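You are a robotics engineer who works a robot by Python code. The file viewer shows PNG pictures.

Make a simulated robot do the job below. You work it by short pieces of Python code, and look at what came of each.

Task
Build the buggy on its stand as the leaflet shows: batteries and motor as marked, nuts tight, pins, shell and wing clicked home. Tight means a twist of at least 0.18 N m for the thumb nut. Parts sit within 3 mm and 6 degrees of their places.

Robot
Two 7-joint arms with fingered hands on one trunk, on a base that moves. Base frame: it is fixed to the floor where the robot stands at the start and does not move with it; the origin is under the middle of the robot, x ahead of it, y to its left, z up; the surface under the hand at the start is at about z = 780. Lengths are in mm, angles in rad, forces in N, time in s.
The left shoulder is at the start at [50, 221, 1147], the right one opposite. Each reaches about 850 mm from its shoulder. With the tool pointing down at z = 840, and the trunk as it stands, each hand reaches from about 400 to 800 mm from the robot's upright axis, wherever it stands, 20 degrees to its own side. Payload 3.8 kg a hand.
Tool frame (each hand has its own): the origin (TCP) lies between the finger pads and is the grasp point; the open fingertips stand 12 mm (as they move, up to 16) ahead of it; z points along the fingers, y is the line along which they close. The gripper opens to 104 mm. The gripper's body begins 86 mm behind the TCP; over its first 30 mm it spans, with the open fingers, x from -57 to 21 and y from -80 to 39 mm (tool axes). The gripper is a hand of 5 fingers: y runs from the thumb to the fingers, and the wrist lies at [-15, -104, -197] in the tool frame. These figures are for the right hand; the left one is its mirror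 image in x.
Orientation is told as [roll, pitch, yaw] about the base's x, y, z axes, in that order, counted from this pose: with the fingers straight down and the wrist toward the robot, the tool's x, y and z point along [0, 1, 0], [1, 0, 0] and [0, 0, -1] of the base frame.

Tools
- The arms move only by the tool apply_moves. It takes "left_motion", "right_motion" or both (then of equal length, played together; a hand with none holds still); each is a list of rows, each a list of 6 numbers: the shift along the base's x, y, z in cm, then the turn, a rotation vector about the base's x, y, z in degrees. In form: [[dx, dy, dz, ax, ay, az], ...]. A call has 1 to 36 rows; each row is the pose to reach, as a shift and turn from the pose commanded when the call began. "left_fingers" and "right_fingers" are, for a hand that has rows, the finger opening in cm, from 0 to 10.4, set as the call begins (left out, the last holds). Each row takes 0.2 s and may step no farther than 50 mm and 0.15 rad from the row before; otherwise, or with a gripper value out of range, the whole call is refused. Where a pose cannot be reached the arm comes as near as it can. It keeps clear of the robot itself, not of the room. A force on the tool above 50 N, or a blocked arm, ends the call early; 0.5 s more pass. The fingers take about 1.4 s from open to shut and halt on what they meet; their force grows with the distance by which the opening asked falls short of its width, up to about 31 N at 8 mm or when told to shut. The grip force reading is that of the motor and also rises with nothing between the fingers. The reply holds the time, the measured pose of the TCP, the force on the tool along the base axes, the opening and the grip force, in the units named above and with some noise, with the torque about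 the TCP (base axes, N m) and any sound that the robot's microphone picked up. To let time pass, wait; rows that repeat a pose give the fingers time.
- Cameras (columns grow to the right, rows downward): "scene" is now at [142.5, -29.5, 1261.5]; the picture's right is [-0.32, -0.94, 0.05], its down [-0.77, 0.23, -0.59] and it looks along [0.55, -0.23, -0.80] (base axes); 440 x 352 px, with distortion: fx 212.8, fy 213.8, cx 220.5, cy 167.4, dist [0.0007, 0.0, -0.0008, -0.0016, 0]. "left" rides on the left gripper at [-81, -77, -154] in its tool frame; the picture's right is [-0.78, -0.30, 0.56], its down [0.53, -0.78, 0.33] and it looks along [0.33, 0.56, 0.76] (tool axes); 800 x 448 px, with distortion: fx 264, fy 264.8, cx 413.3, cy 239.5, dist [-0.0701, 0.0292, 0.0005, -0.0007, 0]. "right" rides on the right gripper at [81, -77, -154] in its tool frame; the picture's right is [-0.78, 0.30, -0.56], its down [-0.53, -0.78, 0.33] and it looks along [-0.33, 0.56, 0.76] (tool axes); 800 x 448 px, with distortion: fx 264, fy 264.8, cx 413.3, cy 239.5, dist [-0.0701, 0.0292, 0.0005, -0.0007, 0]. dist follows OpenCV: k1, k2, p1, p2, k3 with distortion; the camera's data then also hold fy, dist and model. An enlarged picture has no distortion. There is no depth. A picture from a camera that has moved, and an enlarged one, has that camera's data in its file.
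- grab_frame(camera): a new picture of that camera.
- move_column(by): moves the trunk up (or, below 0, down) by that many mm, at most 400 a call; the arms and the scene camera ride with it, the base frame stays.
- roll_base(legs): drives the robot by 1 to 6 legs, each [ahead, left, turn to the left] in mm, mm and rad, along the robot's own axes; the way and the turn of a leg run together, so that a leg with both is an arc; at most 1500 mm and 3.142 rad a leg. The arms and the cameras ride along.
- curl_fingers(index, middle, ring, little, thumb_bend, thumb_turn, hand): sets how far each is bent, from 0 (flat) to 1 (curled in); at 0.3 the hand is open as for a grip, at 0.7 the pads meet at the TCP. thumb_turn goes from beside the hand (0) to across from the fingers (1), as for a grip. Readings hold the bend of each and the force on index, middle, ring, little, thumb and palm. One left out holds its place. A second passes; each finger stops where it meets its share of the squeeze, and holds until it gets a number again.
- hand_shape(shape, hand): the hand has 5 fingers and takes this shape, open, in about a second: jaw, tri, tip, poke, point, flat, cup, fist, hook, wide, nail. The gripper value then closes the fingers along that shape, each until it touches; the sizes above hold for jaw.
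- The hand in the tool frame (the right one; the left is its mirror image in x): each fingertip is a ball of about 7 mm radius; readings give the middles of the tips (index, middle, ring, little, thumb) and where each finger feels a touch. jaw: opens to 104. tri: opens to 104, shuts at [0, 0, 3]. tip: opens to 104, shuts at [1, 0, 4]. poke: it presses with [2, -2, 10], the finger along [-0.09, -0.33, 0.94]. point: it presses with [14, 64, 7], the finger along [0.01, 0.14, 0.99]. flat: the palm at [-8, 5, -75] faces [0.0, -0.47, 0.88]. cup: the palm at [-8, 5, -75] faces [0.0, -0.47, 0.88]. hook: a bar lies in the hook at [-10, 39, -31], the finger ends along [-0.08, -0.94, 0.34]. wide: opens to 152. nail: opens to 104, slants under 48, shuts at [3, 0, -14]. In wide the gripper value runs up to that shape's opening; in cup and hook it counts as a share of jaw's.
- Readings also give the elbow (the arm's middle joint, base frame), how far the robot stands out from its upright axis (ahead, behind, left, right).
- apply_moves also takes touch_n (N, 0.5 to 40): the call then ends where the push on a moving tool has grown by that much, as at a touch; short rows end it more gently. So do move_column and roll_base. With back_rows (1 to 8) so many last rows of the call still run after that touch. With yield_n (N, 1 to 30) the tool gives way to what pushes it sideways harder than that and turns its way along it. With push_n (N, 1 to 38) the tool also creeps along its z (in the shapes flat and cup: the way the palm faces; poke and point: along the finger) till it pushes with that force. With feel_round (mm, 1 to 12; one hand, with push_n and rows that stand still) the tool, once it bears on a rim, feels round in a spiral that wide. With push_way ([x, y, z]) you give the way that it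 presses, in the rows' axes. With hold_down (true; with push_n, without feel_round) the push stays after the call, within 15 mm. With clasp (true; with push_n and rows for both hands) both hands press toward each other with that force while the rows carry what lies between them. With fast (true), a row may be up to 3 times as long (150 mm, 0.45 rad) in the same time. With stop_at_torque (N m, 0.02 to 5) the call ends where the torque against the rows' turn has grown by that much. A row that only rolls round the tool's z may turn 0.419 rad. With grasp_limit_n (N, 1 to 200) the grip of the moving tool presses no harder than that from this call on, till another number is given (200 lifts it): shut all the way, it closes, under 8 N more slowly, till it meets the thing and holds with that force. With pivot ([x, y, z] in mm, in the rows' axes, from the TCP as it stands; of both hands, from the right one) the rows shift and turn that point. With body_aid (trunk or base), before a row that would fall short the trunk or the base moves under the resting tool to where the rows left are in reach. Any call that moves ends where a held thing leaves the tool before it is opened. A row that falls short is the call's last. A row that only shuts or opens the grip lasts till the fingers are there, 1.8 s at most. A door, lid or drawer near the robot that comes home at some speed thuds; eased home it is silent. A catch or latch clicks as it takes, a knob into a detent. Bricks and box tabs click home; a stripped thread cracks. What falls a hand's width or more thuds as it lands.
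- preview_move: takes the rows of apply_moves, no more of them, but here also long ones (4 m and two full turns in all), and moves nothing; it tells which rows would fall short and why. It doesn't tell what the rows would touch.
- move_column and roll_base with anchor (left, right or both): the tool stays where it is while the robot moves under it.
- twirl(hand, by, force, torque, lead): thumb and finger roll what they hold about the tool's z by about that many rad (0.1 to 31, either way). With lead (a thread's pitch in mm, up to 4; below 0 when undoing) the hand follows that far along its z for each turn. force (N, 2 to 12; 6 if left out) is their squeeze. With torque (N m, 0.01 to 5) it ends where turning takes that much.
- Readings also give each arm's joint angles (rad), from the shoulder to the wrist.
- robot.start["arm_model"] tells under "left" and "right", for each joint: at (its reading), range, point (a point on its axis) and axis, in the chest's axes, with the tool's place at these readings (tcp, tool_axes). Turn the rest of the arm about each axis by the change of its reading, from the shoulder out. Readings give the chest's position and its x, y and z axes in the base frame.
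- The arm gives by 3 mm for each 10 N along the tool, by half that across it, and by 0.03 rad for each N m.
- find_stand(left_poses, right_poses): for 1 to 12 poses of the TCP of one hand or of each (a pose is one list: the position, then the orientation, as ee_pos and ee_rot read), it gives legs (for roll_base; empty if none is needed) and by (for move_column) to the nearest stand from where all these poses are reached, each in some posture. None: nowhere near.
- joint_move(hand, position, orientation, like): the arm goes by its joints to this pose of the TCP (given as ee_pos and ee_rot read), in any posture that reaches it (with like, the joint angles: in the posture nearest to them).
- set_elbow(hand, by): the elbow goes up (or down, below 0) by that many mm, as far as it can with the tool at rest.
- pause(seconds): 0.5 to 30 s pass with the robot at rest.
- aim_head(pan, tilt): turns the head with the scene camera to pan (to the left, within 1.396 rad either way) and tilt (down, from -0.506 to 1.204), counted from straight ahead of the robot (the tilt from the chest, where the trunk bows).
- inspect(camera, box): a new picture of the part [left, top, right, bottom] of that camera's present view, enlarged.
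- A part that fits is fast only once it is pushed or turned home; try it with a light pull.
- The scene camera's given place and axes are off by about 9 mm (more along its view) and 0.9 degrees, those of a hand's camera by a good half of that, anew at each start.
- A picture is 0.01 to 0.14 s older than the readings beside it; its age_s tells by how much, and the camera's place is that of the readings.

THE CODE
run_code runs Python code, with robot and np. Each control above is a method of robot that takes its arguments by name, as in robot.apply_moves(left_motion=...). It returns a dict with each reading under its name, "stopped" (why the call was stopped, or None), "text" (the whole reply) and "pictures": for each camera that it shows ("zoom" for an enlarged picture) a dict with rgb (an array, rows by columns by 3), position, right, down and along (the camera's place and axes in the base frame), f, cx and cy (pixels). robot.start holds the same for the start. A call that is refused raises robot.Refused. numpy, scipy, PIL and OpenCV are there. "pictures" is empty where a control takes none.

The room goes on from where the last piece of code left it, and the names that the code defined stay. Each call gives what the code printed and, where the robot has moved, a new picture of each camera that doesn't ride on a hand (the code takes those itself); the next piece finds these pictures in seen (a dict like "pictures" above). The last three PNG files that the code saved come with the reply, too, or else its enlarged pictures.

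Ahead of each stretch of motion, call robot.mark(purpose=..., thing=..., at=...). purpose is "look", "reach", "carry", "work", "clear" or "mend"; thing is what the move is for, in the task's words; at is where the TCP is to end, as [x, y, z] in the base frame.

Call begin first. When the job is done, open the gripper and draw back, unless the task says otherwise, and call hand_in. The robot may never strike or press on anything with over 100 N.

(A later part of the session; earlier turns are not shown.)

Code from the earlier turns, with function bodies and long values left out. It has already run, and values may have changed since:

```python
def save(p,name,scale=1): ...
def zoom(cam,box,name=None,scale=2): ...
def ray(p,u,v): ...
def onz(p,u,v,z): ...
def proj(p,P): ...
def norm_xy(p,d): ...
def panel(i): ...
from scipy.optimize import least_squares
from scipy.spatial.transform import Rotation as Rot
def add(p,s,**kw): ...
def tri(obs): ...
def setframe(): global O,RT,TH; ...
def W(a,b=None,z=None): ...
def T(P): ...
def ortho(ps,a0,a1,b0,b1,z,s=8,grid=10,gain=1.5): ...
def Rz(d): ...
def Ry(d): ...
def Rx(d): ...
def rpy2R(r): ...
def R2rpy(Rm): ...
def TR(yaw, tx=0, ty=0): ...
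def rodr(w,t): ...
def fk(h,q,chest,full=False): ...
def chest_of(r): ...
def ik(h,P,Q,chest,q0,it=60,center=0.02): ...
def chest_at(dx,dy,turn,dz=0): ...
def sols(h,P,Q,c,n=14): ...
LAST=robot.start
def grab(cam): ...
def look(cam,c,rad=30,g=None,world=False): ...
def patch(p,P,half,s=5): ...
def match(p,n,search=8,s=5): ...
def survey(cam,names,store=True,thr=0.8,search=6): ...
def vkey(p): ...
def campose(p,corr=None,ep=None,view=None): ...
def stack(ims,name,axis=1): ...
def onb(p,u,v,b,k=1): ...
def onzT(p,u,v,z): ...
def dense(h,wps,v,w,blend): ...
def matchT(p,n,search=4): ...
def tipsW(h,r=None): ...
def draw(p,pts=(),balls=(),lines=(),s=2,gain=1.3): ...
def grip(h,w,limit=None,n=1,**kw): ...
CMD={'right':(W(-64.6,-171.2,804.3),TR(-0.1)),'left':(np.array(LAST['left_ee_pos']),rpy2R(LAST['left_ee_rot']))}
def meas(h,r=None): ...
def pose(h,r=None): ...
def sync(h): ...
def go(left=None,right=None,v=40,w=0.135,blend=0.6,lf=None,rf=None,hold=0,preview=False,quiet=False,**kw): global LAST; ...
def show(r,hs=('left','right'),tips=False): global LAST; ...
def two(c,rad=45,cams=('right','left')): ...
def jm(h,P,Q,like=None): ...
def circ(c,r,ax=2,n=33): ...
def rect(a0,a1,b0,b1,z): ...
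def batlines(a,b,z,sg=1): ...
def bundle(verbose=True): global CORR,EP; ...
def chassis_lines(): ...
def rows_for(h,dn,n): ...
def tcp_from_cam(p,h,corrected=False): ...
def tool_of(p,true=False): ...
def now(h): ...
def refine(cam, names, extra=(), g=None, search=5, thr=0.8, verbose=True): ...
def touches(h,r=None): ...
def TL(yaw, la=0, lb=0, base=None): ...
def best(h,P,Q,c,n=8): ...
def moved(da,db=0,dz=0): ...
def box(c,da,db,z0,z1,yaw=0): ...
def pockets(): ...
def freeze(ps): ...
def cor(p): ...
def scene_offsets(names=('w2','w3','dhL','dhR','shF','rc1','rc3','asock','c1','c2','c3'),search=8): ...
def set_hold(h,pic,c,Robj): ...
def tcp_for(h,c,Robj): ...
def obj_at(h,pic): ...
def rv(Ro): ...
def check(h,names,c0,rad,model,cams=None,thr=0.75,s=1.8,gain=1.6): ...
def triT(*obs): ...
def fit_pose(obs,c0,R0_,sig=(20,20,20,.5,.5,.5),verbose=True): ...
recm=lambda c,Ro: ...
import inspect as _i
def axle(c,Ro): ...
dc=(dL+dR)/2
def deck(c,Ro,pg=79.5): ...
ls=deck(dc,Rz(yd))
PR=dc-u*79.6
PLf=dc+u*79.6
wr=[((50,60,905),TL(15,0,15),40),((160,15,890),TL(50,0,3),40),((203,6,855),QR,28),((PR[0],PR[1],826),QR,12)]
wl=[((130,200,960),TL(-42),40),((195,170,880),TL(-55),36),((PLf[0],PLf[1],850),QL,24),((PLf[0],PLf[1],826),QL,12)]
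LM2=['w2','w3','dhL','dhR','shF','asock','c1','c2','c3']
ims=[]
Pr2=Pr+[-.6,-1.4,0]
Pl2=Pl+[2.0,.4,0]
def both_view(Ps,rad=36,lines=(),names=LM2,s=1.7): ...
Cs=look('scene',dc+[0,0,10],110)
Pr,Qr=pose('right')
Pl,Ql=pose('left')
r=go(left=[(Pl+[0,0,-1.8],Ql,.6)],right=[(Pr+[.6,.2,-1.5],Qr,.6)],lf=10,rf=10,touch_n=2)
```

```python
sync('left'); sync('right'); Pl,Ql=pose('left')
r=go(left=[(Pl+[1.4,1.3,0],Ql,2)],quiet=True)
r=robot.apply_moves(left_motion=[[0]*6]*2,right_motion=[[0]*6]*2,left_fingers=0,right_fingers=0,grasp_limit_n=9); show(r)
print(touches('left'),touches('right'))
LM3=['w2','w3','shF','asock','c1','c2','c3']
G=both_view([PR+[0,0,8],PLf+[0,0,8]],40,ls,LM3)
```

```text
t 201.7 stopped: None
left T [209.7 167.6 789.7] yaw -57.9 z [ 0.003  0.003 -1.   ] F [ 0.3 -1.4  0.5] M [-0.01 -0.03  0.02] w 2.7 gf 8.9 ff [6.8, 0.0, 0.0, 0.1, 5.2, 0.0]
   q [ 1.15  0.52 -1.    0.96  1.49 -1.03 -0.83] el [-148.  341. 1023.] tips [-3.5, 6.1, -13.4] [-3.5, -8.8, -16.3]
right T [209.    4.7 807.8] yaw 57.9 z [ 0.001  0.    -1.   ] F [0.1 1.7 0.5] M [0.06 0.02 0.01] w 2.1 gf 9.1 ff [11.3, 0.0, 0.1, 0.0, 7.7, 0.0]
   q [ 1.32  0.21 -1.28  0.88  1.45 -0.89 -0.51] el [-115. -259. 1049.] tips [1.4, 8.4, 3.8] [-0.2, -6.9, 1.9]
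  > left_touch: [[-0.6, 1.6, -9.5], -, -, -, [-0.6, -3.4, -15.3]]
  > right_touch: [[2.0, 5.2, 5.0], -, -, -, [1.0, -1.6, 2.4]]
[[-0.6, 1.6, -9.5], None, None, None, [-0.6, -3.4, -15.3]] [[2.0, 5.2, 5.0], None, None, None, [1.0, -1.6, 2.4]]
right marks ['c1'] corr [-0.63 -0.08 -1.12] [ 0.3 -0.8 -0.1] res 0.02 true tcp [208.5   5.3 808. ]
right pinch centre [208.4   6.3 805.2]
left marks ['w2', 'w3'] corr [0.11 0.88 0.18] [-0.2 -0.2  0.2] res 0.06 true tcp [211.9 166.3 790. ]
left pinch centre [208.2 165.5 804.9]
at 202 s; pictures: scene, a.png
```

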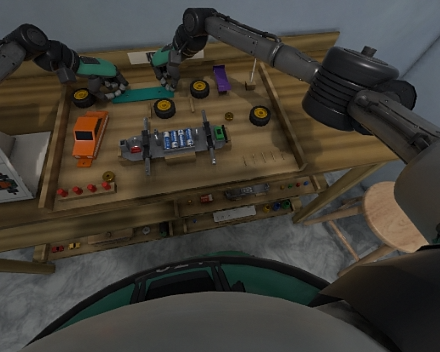

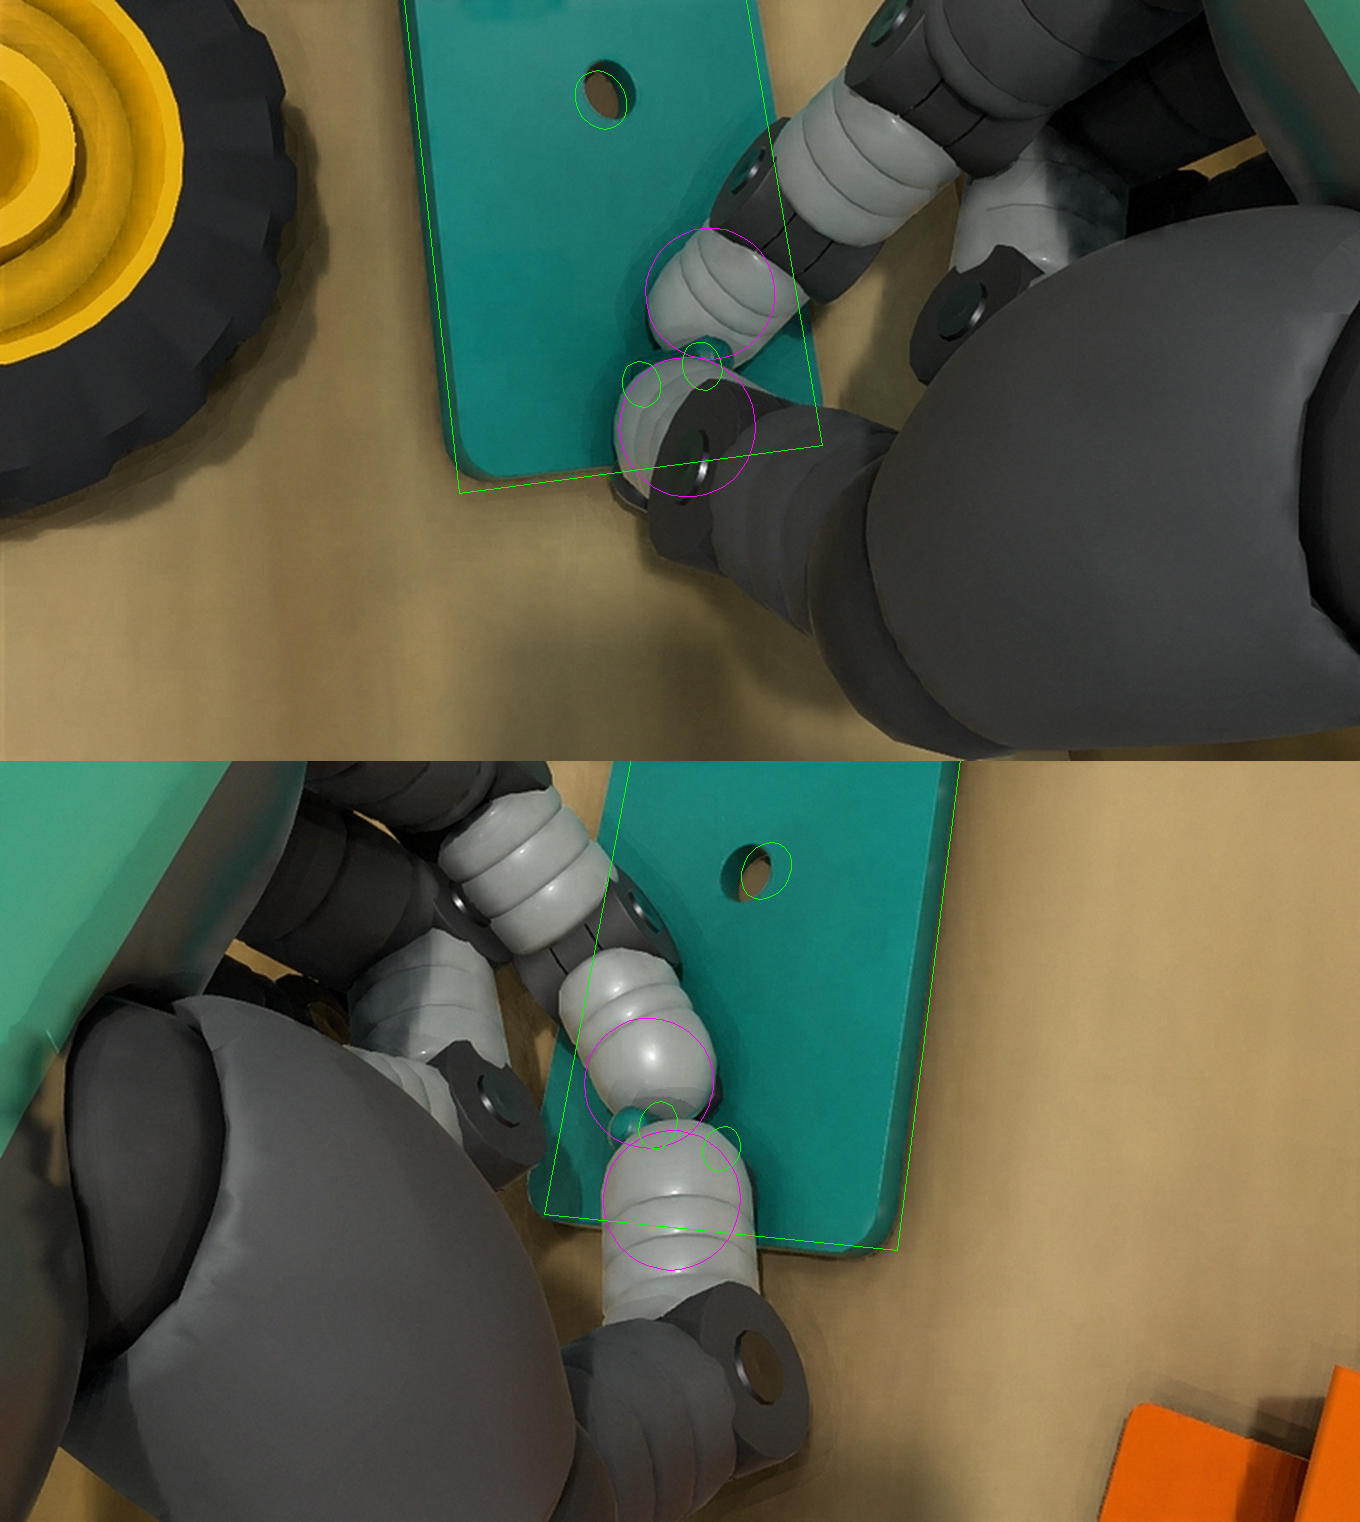

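```python
robot.mark(purpose='carry',thing='deck',at=W([0,-79.5,884]).tolist())
Pr,Qr=pose('right'); Pl,Ql=pose('left')
r=go(left=[(Pl+[0,0,8],Ql,4),(Pl+[-4,-1,28],Ql,10)],right=[(Pr+[0,0,8],Qr,4),(Pr+[-4,-1,28],Qr,10)])
print(touches('left'),touches('right'))
gR=refine('right',LM3,thr=.75); gL=refine('left',LM3,thr=.75); gS=refine('scene',LM3,thr=.75)
d0=dc+[-3,0,28]
ls2=deck(d0,Rz(0))
VR=look('right',d0+[0,-45,0],55,gR); VL=look('left',d0+[0,45,0],55,gL); VS=look('scene',d0,105,gS)
stack([draw(p,lines=ls2,s=1.7,gain=1.6) for p in (VR,VL)],'a.png',0); draw(VS,lines=ls2,s=2.6,gain=1.6).save('b.png')
```

```text
t 203.5 stopped: None
left T [206.9 165.  817.4] yaw -57.9 z [ 0.002  0.005 -1.   ] F [ 0.1 -2.  -0.5] M [ 0.   -0.01 -0.03] w 0.9 gf 5.4 ff [4.3, 0.0, 0.0, 0.0, 3.1, 0.0]
   q [ 1.17  0.57 -0.99  1.05  1.48 -1.07 -0.76] el [-151.  354. 1029.] tips [-3.9, 6.0, -13.1] [-1.6, -8.9, -15.9]
right T [204.7   3.8 836.8] yaw 57.8 z [-0.001 -0.001 -1.   ] F [ 0.1  0.9 -0.6] M [0.01 0.   0.05] w 0.3 gf 4.1 ff [4.4, 0.0, 0.0, 0.0, 3.5, 0.1]
   q [ 1.35  0.26 -1.28  0.96  1.43 -0.93 -0.44] el [-113. -272. 1058.] tips [1.4, 8.4, 3.8] [1.1, -7.9, 3.2]
  > left_touch: [[-2.1, 1.5, -10.0], -, -, -, [-1.3, -3.3, -15.2]]
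  > right_touch: [[1.8, 3.8, 4.4], -, -, -, [1.9, -3.3, 4.6]]
[[-2.1, 1.5, -10.0], None, None, None, [-1.3, -3.3, -15.2]] [[1.8, 3.8, 4.4], None, None, None, [1.9, -3.3, 4.6]]
right marks ['w3', 'c1'] corr [-1.65  1.35 -0.6 ] [-0.8 -0.8 -0. ] res 0.03 true tcp [205.3   3.6 835.9]
left marks ['w2', 'w3', 'asock', 'c1'] corr [-2.17 -0.06  0.75] [-0.2 -0.8 -0.5] res 0.28 true tcp [208.  165.8 817.9]
scene marks ['w2', 'w3', 'shF', 'asock', 'c2'] corr [-0.4  -0.31 -0.17] [ 0.   0.9 -0.2] res 0.61
at 204 s; pictures: scene, a.png, b.png
```

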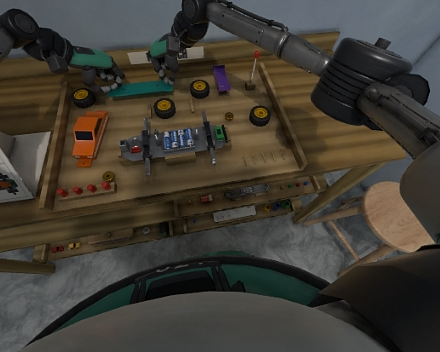

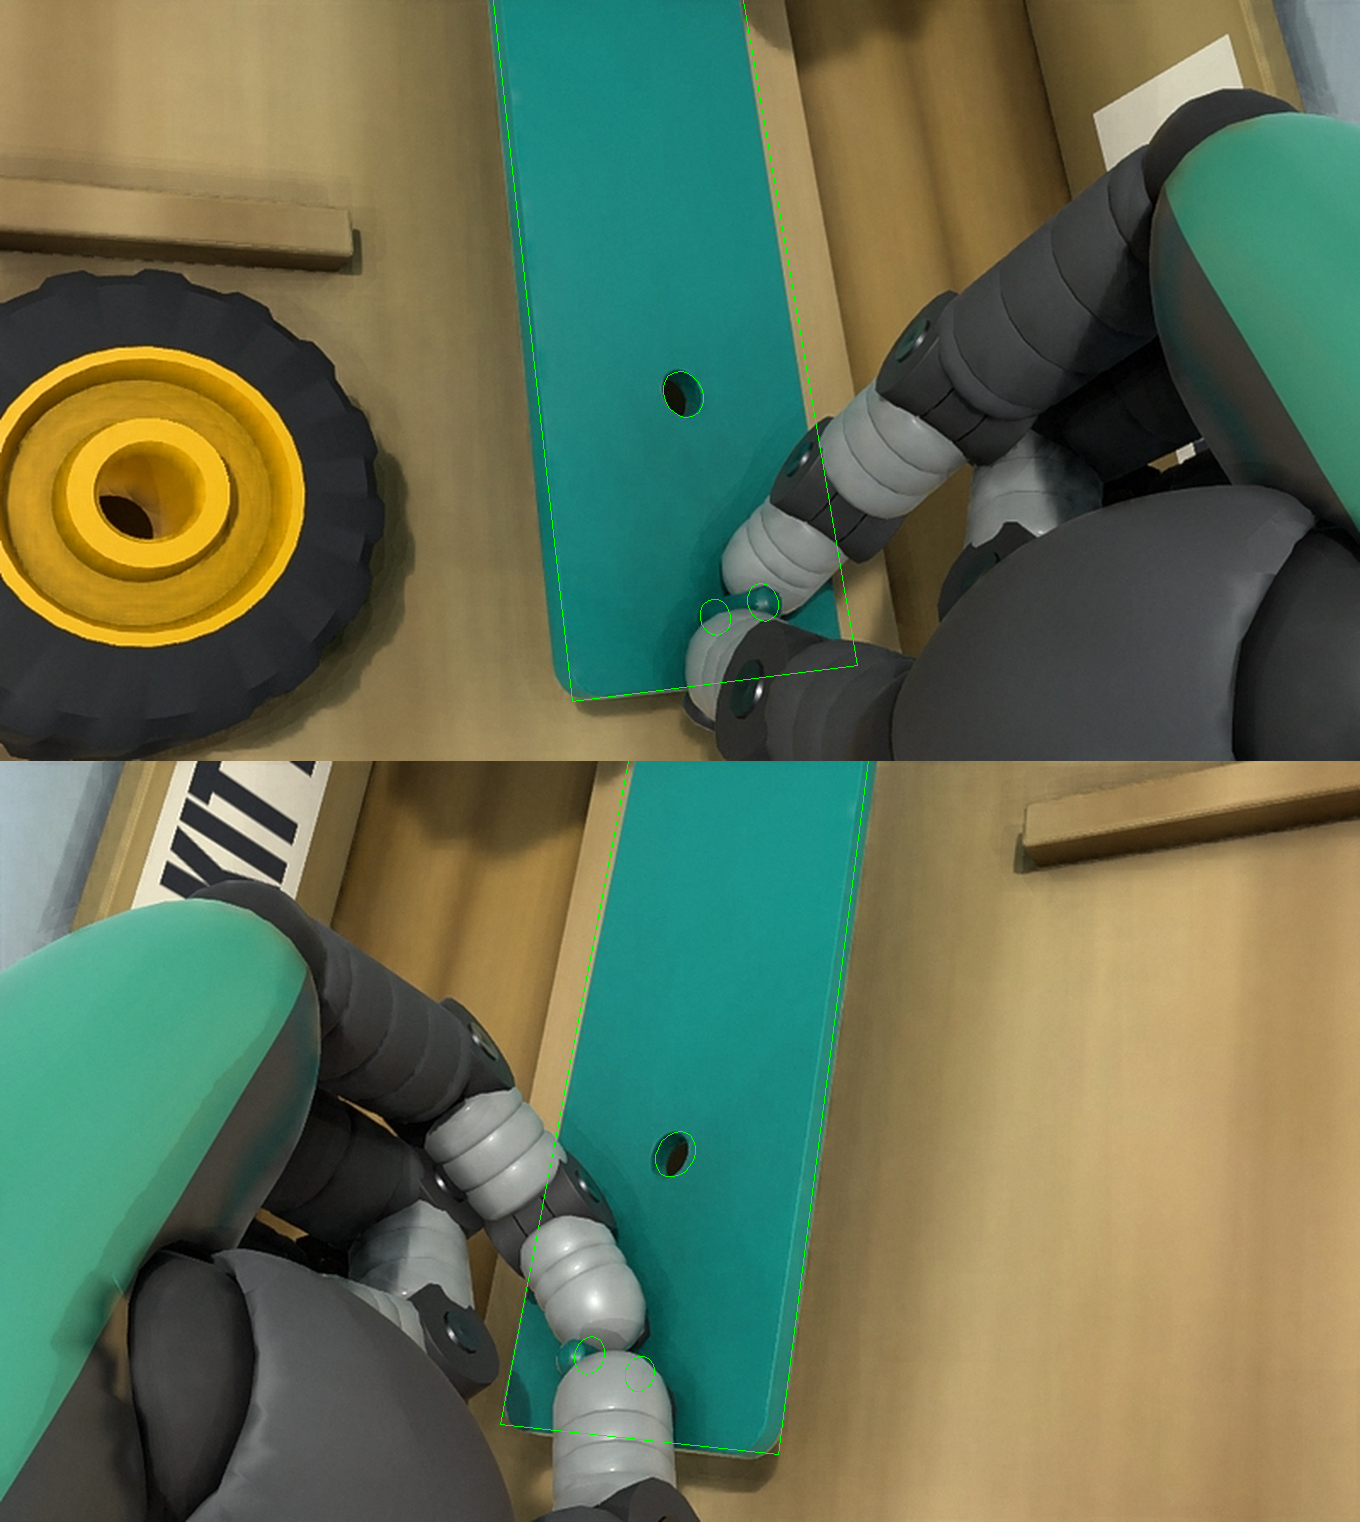

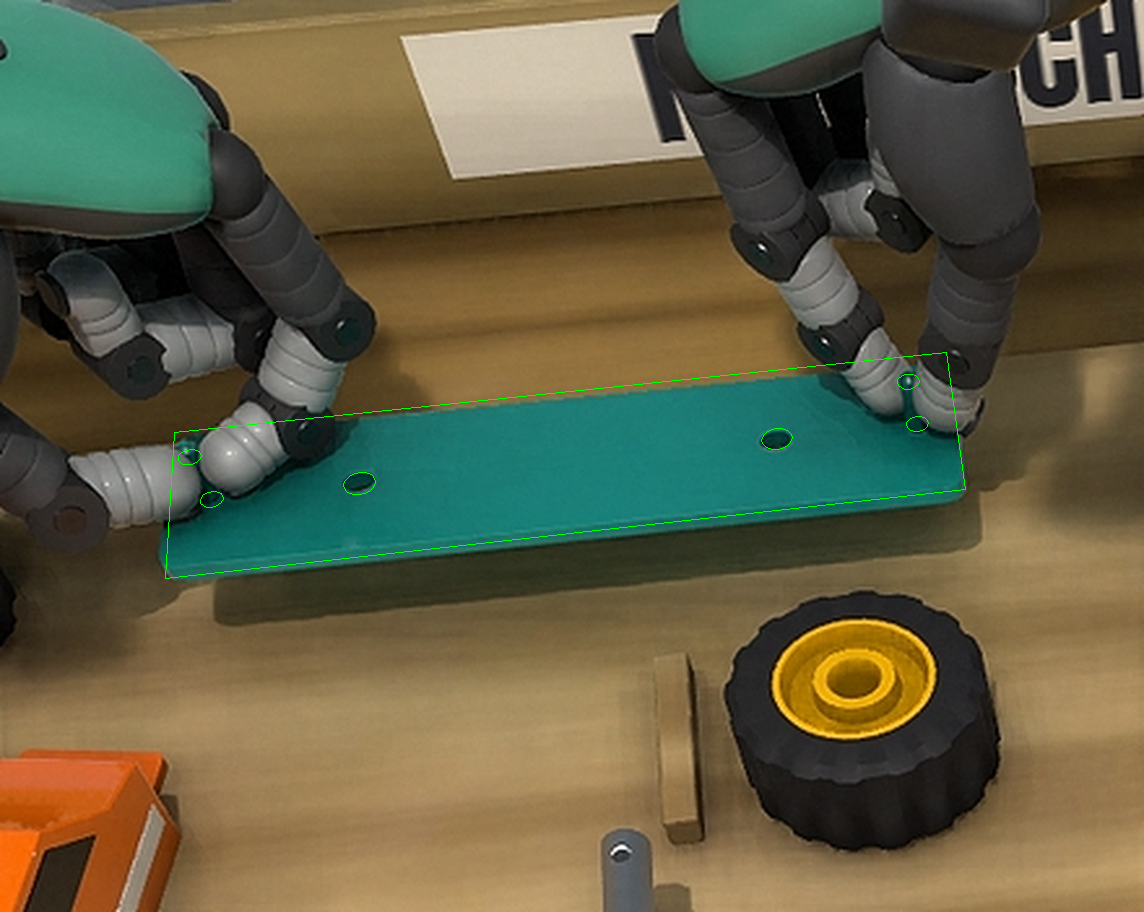

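```python
from scipy.ndimage import map_coordinates, gaussian_filter
def teal(p):
    a=gaussian_filter(p['rgb'].astype(float),(0.7,0.7,0)); return (a[...,1]-a[...,0])/(a[...,1]+a[...,0]+12)
DW=[23.5,88.5,3.8]
def deck_obs(views,c,Ro,rng_mm=3.5):
    obs=[]
    for p in views:
        q=cor(p); tl=teal(p); H_,W_=tl.shape; cam=Ro.T@(T(q['position'])-c)
        S=[]
        for y in np.arange(-80,81,5.):
            for s in (1,-1): S.append(('x',s,y,(s*cam[0]>DW[0])))
        for x in (-18,-15,-12,12,15,18):
            for s in (1,-1): S.append(('y',s,x,(s*cam[1]>DW[1])))
        for k,s,t_,low in S:
            X=np.array([s*DW[0],t_,-DW[2]*low]) if k=='x' else np.array([t_,s*DW[1],-DW[2]*low]); n=np.array([s,0,0]) if k=='x' else np.array([0,s,0])
            d=np.linspace(-rng_mm,rng_mm,57); uv=proj(q,W(c+(X+d[:,None]*n)@Ro.T))
            if uv.min()<2 or uv[:,0].max()>W_-3 or uv[:,1].max()>H_-3: continue
            v=map_coordinates(tl,[uv[:,1],uv[:,0]],order=1)
            if v[:4].min()<.33 or v[-4:].max()>0.0: continue
            th=(v[:4].mean()*.8+v[-4:].mean())/2; i=np.nonzero(v>th)[0][-1]; f=(v[i]-th)/(v[i]-v[i+1]); obs.append((q,k,s,t_,low,uv[i]+f*(uv[i+1]-uv[i])))
    return obs
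def fit_deck(views,c,Ro,holes=(),free=False):
    for it,rg in enumerate((4,2.5,2)):
        obs=deck_obs(views,c,Ro,rg)
        def res(x):
            cc=c+x[:3]; R_=Rot.from_rotvec(x[3:6]).as_matrix()@Ro; D=np.array(DW)+(x[6:9] if free else 0); out=[]
            for q,k,s,t_,low,uv in obs:
                X=np.array([s*D[0],t_,-D[2]*low]) if k=='x' else np.array([t_,s*D[1],-D[2]*low]); e=np.array([0,1,0]) if k=='x' else np.array([1,0,0])
                Pw=W(cc+R_@X); ray=(uv[0]-q['cx'])/q['f']*np.array(q['right'])+(uv[1]-q['cy'])/q['f']*np.array(q['down'])+q['along']
                nn=np.cross(ray,RT@R_@e); nn/=np.linalg.norm(nn); out.append(nn@(Pw-q['position'])/.25)
            for p,s_,(u_,v_),sg in holes:
                q=cor(p); Pw=W(cc+R_@[0,sg*47.05,0]); dd=(Pw-q['position'])@q['along']; out+=list((proj(q,Pw)[0]-[(u_+.5)/s_-.5,(v_+.5)/s_-.5])*dd/q['f']/.08)
            return np.r_[out,x[:3]/10,x[3:6]/.2,x[6:]/.5]
        s=least_squares(res,np.zeros(9),loss='soft_l1'); c=c+s.x[:3]; Ro=Rot.from_rotvec(s.x[3:6]).as_matrix()@Ro
    print('deck',c.round(2),np.degrees(Rot.from_matrix(Ro).as_rotvec()).round(2),'dims',s.x[6:].round(2),'n',len(obs),'rms',(np.sqrt(np.mean(s.fun[:len(obs)]**2))*.25).round(2))
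    return c,Ro
hs_=[(VR,1.7,(682,393),-1),(VL,1.7,(673,1154-761),1),(VS,2.6,(359,482),1),(VS,2.6,(776,441),-1)]
cD,RD=fit_deck([VR,VL,VS],d0,Ry(6),hs_,True)
ls2=deck(cD,RD)
stack([draw(p,lines=ls2,s=1.4,gain=1.6) for p in (VR,VL)],'a.png',0); draw(VS,lines=ls2,s=2.6,gain=1.6).save('b.png')
```

```text
deck [204.66  85.   822.48] [ 0.2   5.54 -0.63] dims [ 0.76  0.15 -1.11] n 109 rms 0.14
at 204 s; pictures: a.png, b.png
```

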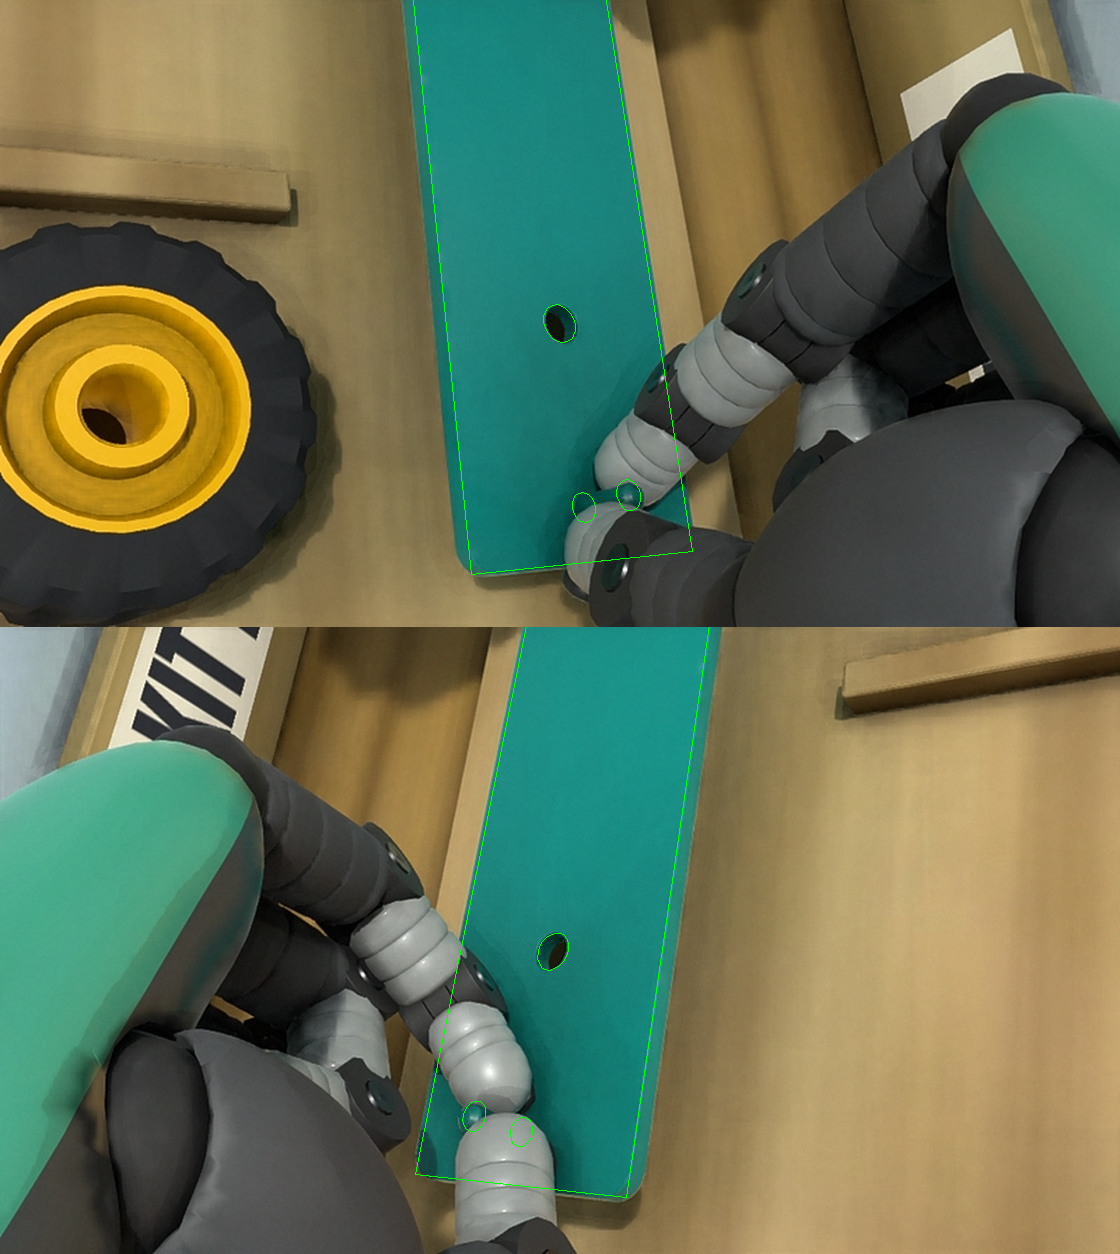

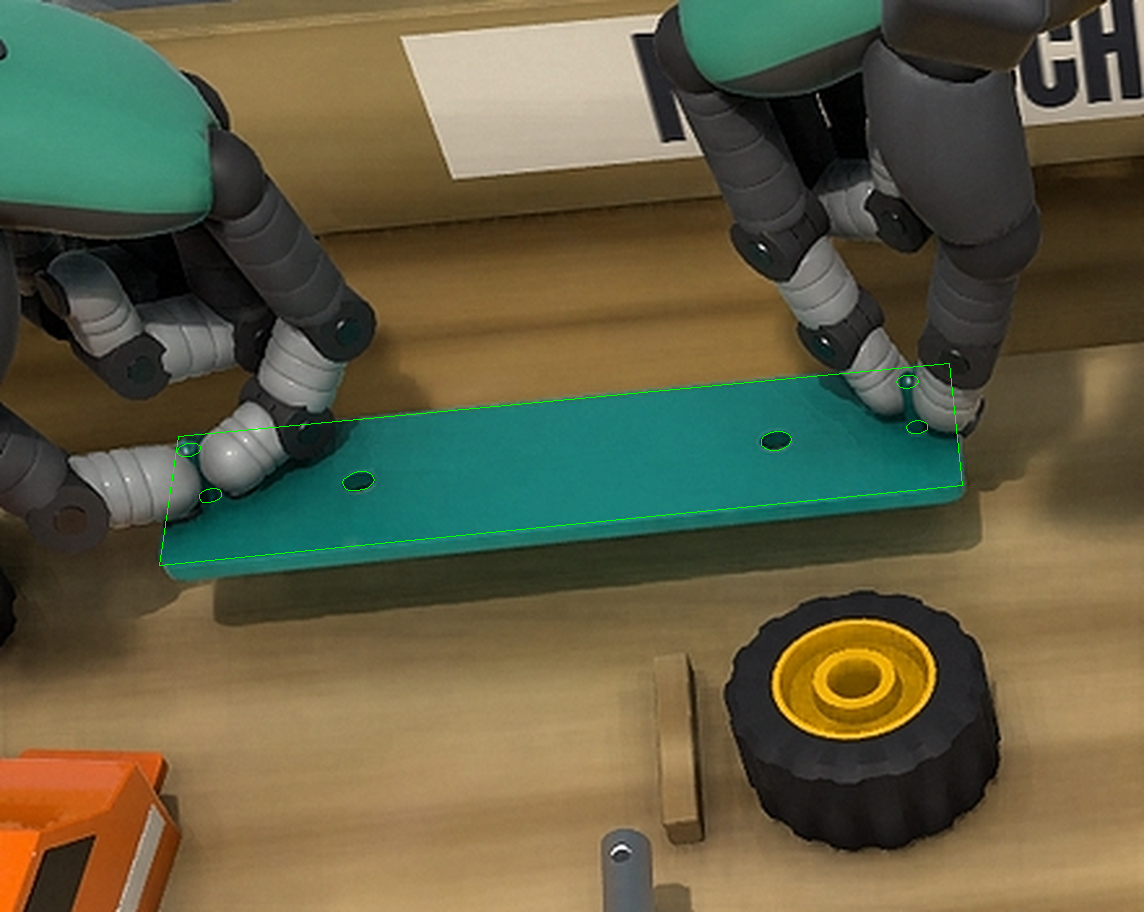

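```python
DW=[24.2,88.65,2.8]
def deck(c,Ro,pg=79.7):
    f=lambda X:W(np.array(c)+np.array(X,float)@Ro.T); t=np.linspace(0,2*np.pi,21); w,l=DW[:2]
    L_=[f([[w,l,0],[w,-l,0],[-w,-l,0],[-w,l,0],[w,l,0]])]
    for s in (1,-1):
        L_+=[f(np.c_[3.5*np.cos(t),s*47.05+3.5*np.sin(t),0*t])]+[f(np.c_[2.5*np.cos(t),s*pg+2.5*np.sin(t),z+0*t]) for z in (0,12)]
    return L_
def rows2(c0,R0_,path,close=0):
    # rows for both hands, so that what they hold goes through the poses of path
    args={}; end={}
    for h,sg in (('left',1),('right',-1)):
        P,Q=pose(h); rows=[]
        for i,(c,Ro) in enumerate(path):
            dR=Ro@R0_.T; Pn=c+dR@(P-c0)-np.array([0,sg*close/2,0])*(i+1)/len(path); dRw=RT@dR@RT.T
            rows.append([*((W(Pn)-W(P))/10),*np.degrees(Rot.from_matrix(dRw).as_rotvec())])
        args[h+'_motion']=[[float(x) for x in r_] for r_ in rows]; end[h]=(W(Pn),dRw@Q)
    return args,end
def run2(args,end,**kw):
    r=robot.apply_moves(**args,**kw); show(r)
    for h in end:
        if r['stopped'] or 'push_n' in kw: sync(h)
        else: CMD[h]=end[h]
    return r
def bez(Ps,n):
    Ps=np.array(Ps,float); t=np.linspace(0,1,400)[:,None]; B=(1-t)**3*Ps[0]+3*(1-t)**2*t*Ps[1]+3*(1-t)*t**2*Ps[2]+t**3*Ps[3]
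    L_=np.r_[0,np.cumsum(np.linalg.norm(np.diff(B,axis=0),axis=1))]; s=np.arange(1,n+1)/n; s=s*s*(3-2*s)*.85+.15*s
    return [np.array([np.interp(x*L_[-1],L_,B[:,k]) for k in range(3)]) for x in s],s
pts,ss=bez([cD,cD+[-15,-6,72],[6,2,900],[0,0,870]],16)
rv0=Rot.from_matrix(RD).as_rotvec()
path=[(p,Rot.from_rotvec(rv0*(1-s)).as_matrix()) for p,s in zip(pts,ss)]
print(np.round(pts[-6:],1))
args,end=rows2(cD,RD,path,close=.5)
pv=robot.preview_move(**args)['text']; print(pv)
```

```text
[[ 51.7  21.3 887. ]
 [ 34.8  14.3 885.7]
 [ 20.3   8.3 883. ]
 [  9.    3.6 879.1]
 [  2.1   0.8 874.1]
 [  0.    0.  870. ]]
every row is in reach
left fingertips at the last pose, as now bent (base frame): [[406.0, -56.0, 879.0], [412.0, -44.0, 922.0], [427.0, -36.0, 930.0], [438.0, -32.0, 937.0], [404.0, -41.0, 881.0]]
right fingertips at the last pose, as now bent (base frame): [[363.0, -195.0, 880.0], [356.0, -207.0, 940.0], [364.0, -221.0, 950.0], [370.0, -231.0, 956.0], [351.0, -206.0, 881.0]]
at 204 s; pictures: scene
```

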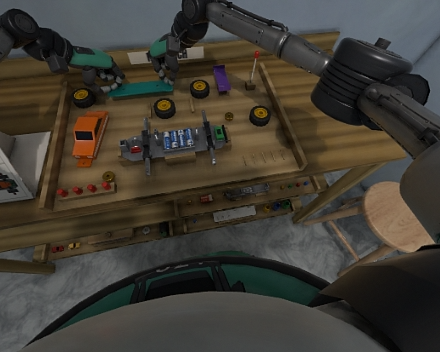

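```python
r=run2(args,end); print(touches('left'),touches('right'))
def deck_views(d0,Ro=np.eye(3),names=LM3):
    global VR,VL,VS,gR,gL,gS
    gR=refine('right',names,thr=.75); gL=refine('left',names,thr=.75); gS=refine('scene',names,thr=.75)
    VR=look('right',d0+[0,-45,0],45,gR); VL=look('left',d0+[0,45,0],45,gL); VS=look('scene',d0,105,gS)
def deck_draw(c,Ro,s=1.7):
    t=np.linspace(0,2*np.pi,21)
    l_=deck(c,Ro)+[W(np.c_[3*np.cos(t),sg*47.1+3*np.sin(t),863.3+0*t]) for sg in (1,-1)]+chassis_lines()
    stack([draw(p,lines=l_,s=s,gain=1.6) for p in (VR,VL)],'a.png',0); draw(VS,lines=l_,s=2.6,gain=1.6).save('b.png')
deck_views(np.array([0,0,868.])); deck_draw(np.array([0,0,870.]),np.eye(3))
```

```text
t 207.2 stopped: None
left T [  1.   80.7 863.9] yaw -57.6 z [ 0.097  0.    -0.995] F [-0.5  0.8 -0.7] M [-0.01  0.01 -0.01] w 0.1 gf 9.2 ff [7.3, 0.0, 0.0, 0.1, 7.2, 0.0]
   q [ 0.92  1.   -1.03  2.19  1.03 -0.98  0.06] el [-244.  450. 1038.] tips [-4.2, 4.8, -14.0] [-3.4, -8.5, -14.6]
right T [ -1.  -80.1 883.7] yaw 58.5 z [ 0.096  0.002 -0.995] F [ 0.6 -0.9 -0.6] M [-0.05  0.05  0.  ] w 2.3 gf 3.8 ff [3.4, 0.0, 0.1, 0.1, 4.4, 0.0]
   q [ 1.23  1.03 -1.31  2.19  1.12 -0.9   0.13] el [-231. -462. 1081.] tips [1.2, 7.9, 4.0] [1.1, -7.9, 3.2]
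  > left_touch: [[-1.8, 0.8, -10.7], -, -, -, [-0.9, -3.6, -11.8]]
  > right_touch: [[2.3, 3.1, 3.5], -, -, -, [2.7, -3.5, 5.8]]
[[-1.8, 0.8, -10.7], None, None, None, [-0.9, -3.6, -11.8]] [[2.3, 3.1, 3.5], None, None, None, [2.7, -3.5, 5.8]]
right marks ['w2', 'shF'] corr [-0.21 -0.33 -0.7 ] [ 0.9 -0.4 -1.2] res 0.06 true tcp [ -0.8 -80.3 883.7]
left marks ['w3', 'c2'] corr [-2.7   1.85  0.98] [-0.7  1.   3.5] res 0.16 true tcp [  3.   81.3 865. ]
scene marks ['w2', 'shF', 'c2'] corr [-0.73 -0.64 -0.04] [-0.4  1.2 -0.2] res 1.44
at 207 s; pictures: scene, a.png, b.png
```

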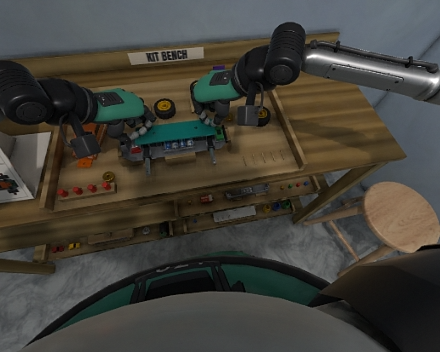

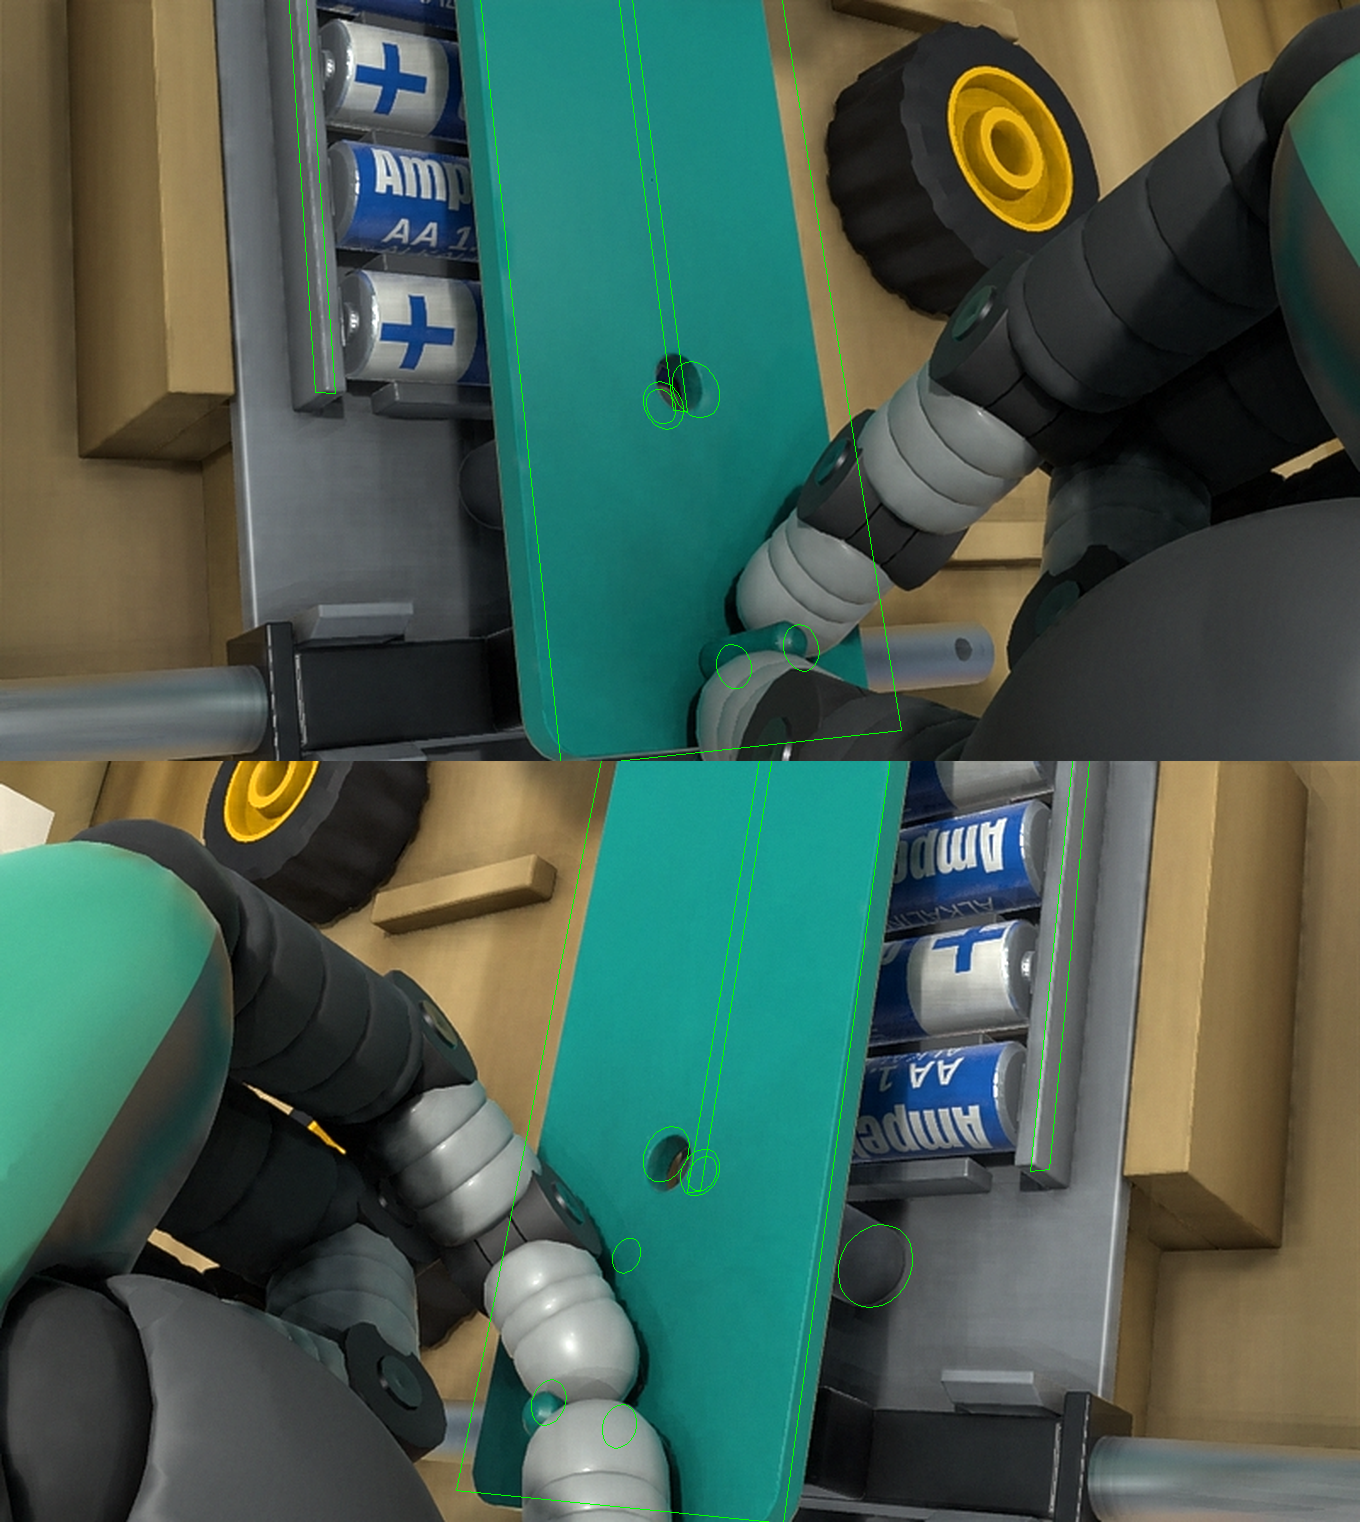

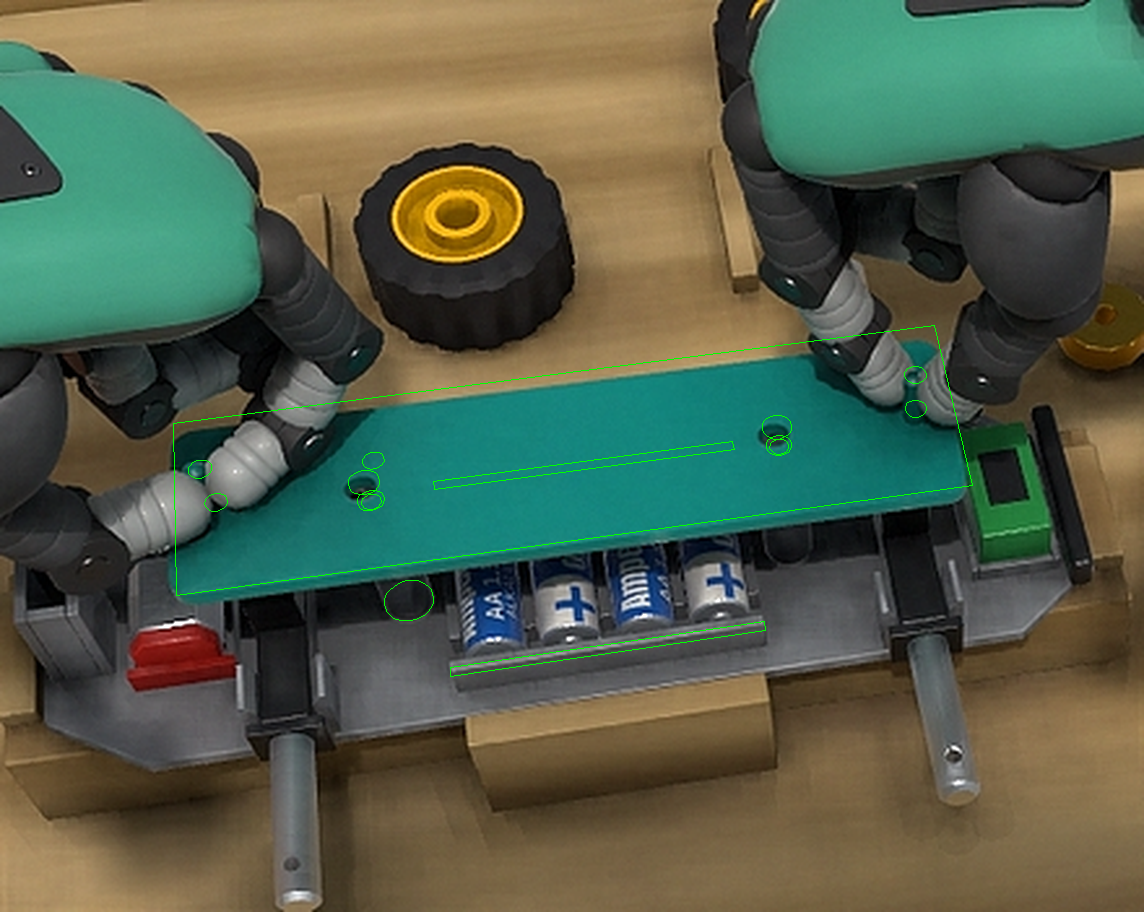

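```python
def hole_px(p,c,Ro,sg):
    return None
hs_=[(VR,1.7,(679,381),-1),(VL,1.7,(667,1162-761),1),(VS,2.6,(362,488),1),(VS,2.6,(775,434),-1)]
src=_i.getsource(deck_obs).replace('v[-4:].max()>0.0','v[-4:].max()>0.12'); exec(src)
cD,RD=fit_deck([VR,VL,VS],np.array([-1,0.8,869.]),Ry(4),hs_)
for sg in (1,-1): print(sg,(cD+RD@[0,sg*47.05,0]).round(2),(cD+RD@[0,sg*47.05,-2.8]).round(2))
t=np.linspace(0,2*np.pi,41)
def hole_zoom(c,Ro):
    ims=[]; Z={}
    for h,g,sg in (('left',gL,1),('right',gR,-1)):
        row=[]
        for cam,g_ in ((h,g),('scene',gS)):
            p=look(cam,(0,sg*47,866),6,g_); Z[cam,sg]=p
            l_=[W(c+np.c_[3.5*np.cos(t),sg*47.05+3.5*np.sin(t),z+0*t]@Ro.T) for z in (0,-2.8)]+[W(np.c_[3*np.cos(t),sg*47.1+3*np.sin(t),863.3+0*t])]
            im=draw(p,lines=l_,s=1.5,gain=2.2); im0=draw(p,s=1.5,gain=2.2); u0,v0=(proj(cor(p),W([0,sg*47,866]))[0]*1.5).astype(int)
            row+=[x.crop((u0-175,v0-175,u0+175,v0+175)) for x in (im,im0)]
        ims.append(np.concatenate([np.array(x) for x in row],1))
    stack(ims,'c.png',0); return Z
Z=hole_zoom(cD,RD); deck_draw(cD,RD,1.3)
```

```text
deck [ -1.96   0.96 869.75] [ 0.11  2.84 -0.73] dims [0. 0. 0.] n 103 rms 0.39
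1 [ -1.36  48.01 869.82] [ -1.49  48.01 867.02]
-1 [ -2.57 -46.09 869.67] [ -2.7  -46.08 866.88]
at 207 s; pictures: c.png, a.png, b.png
```

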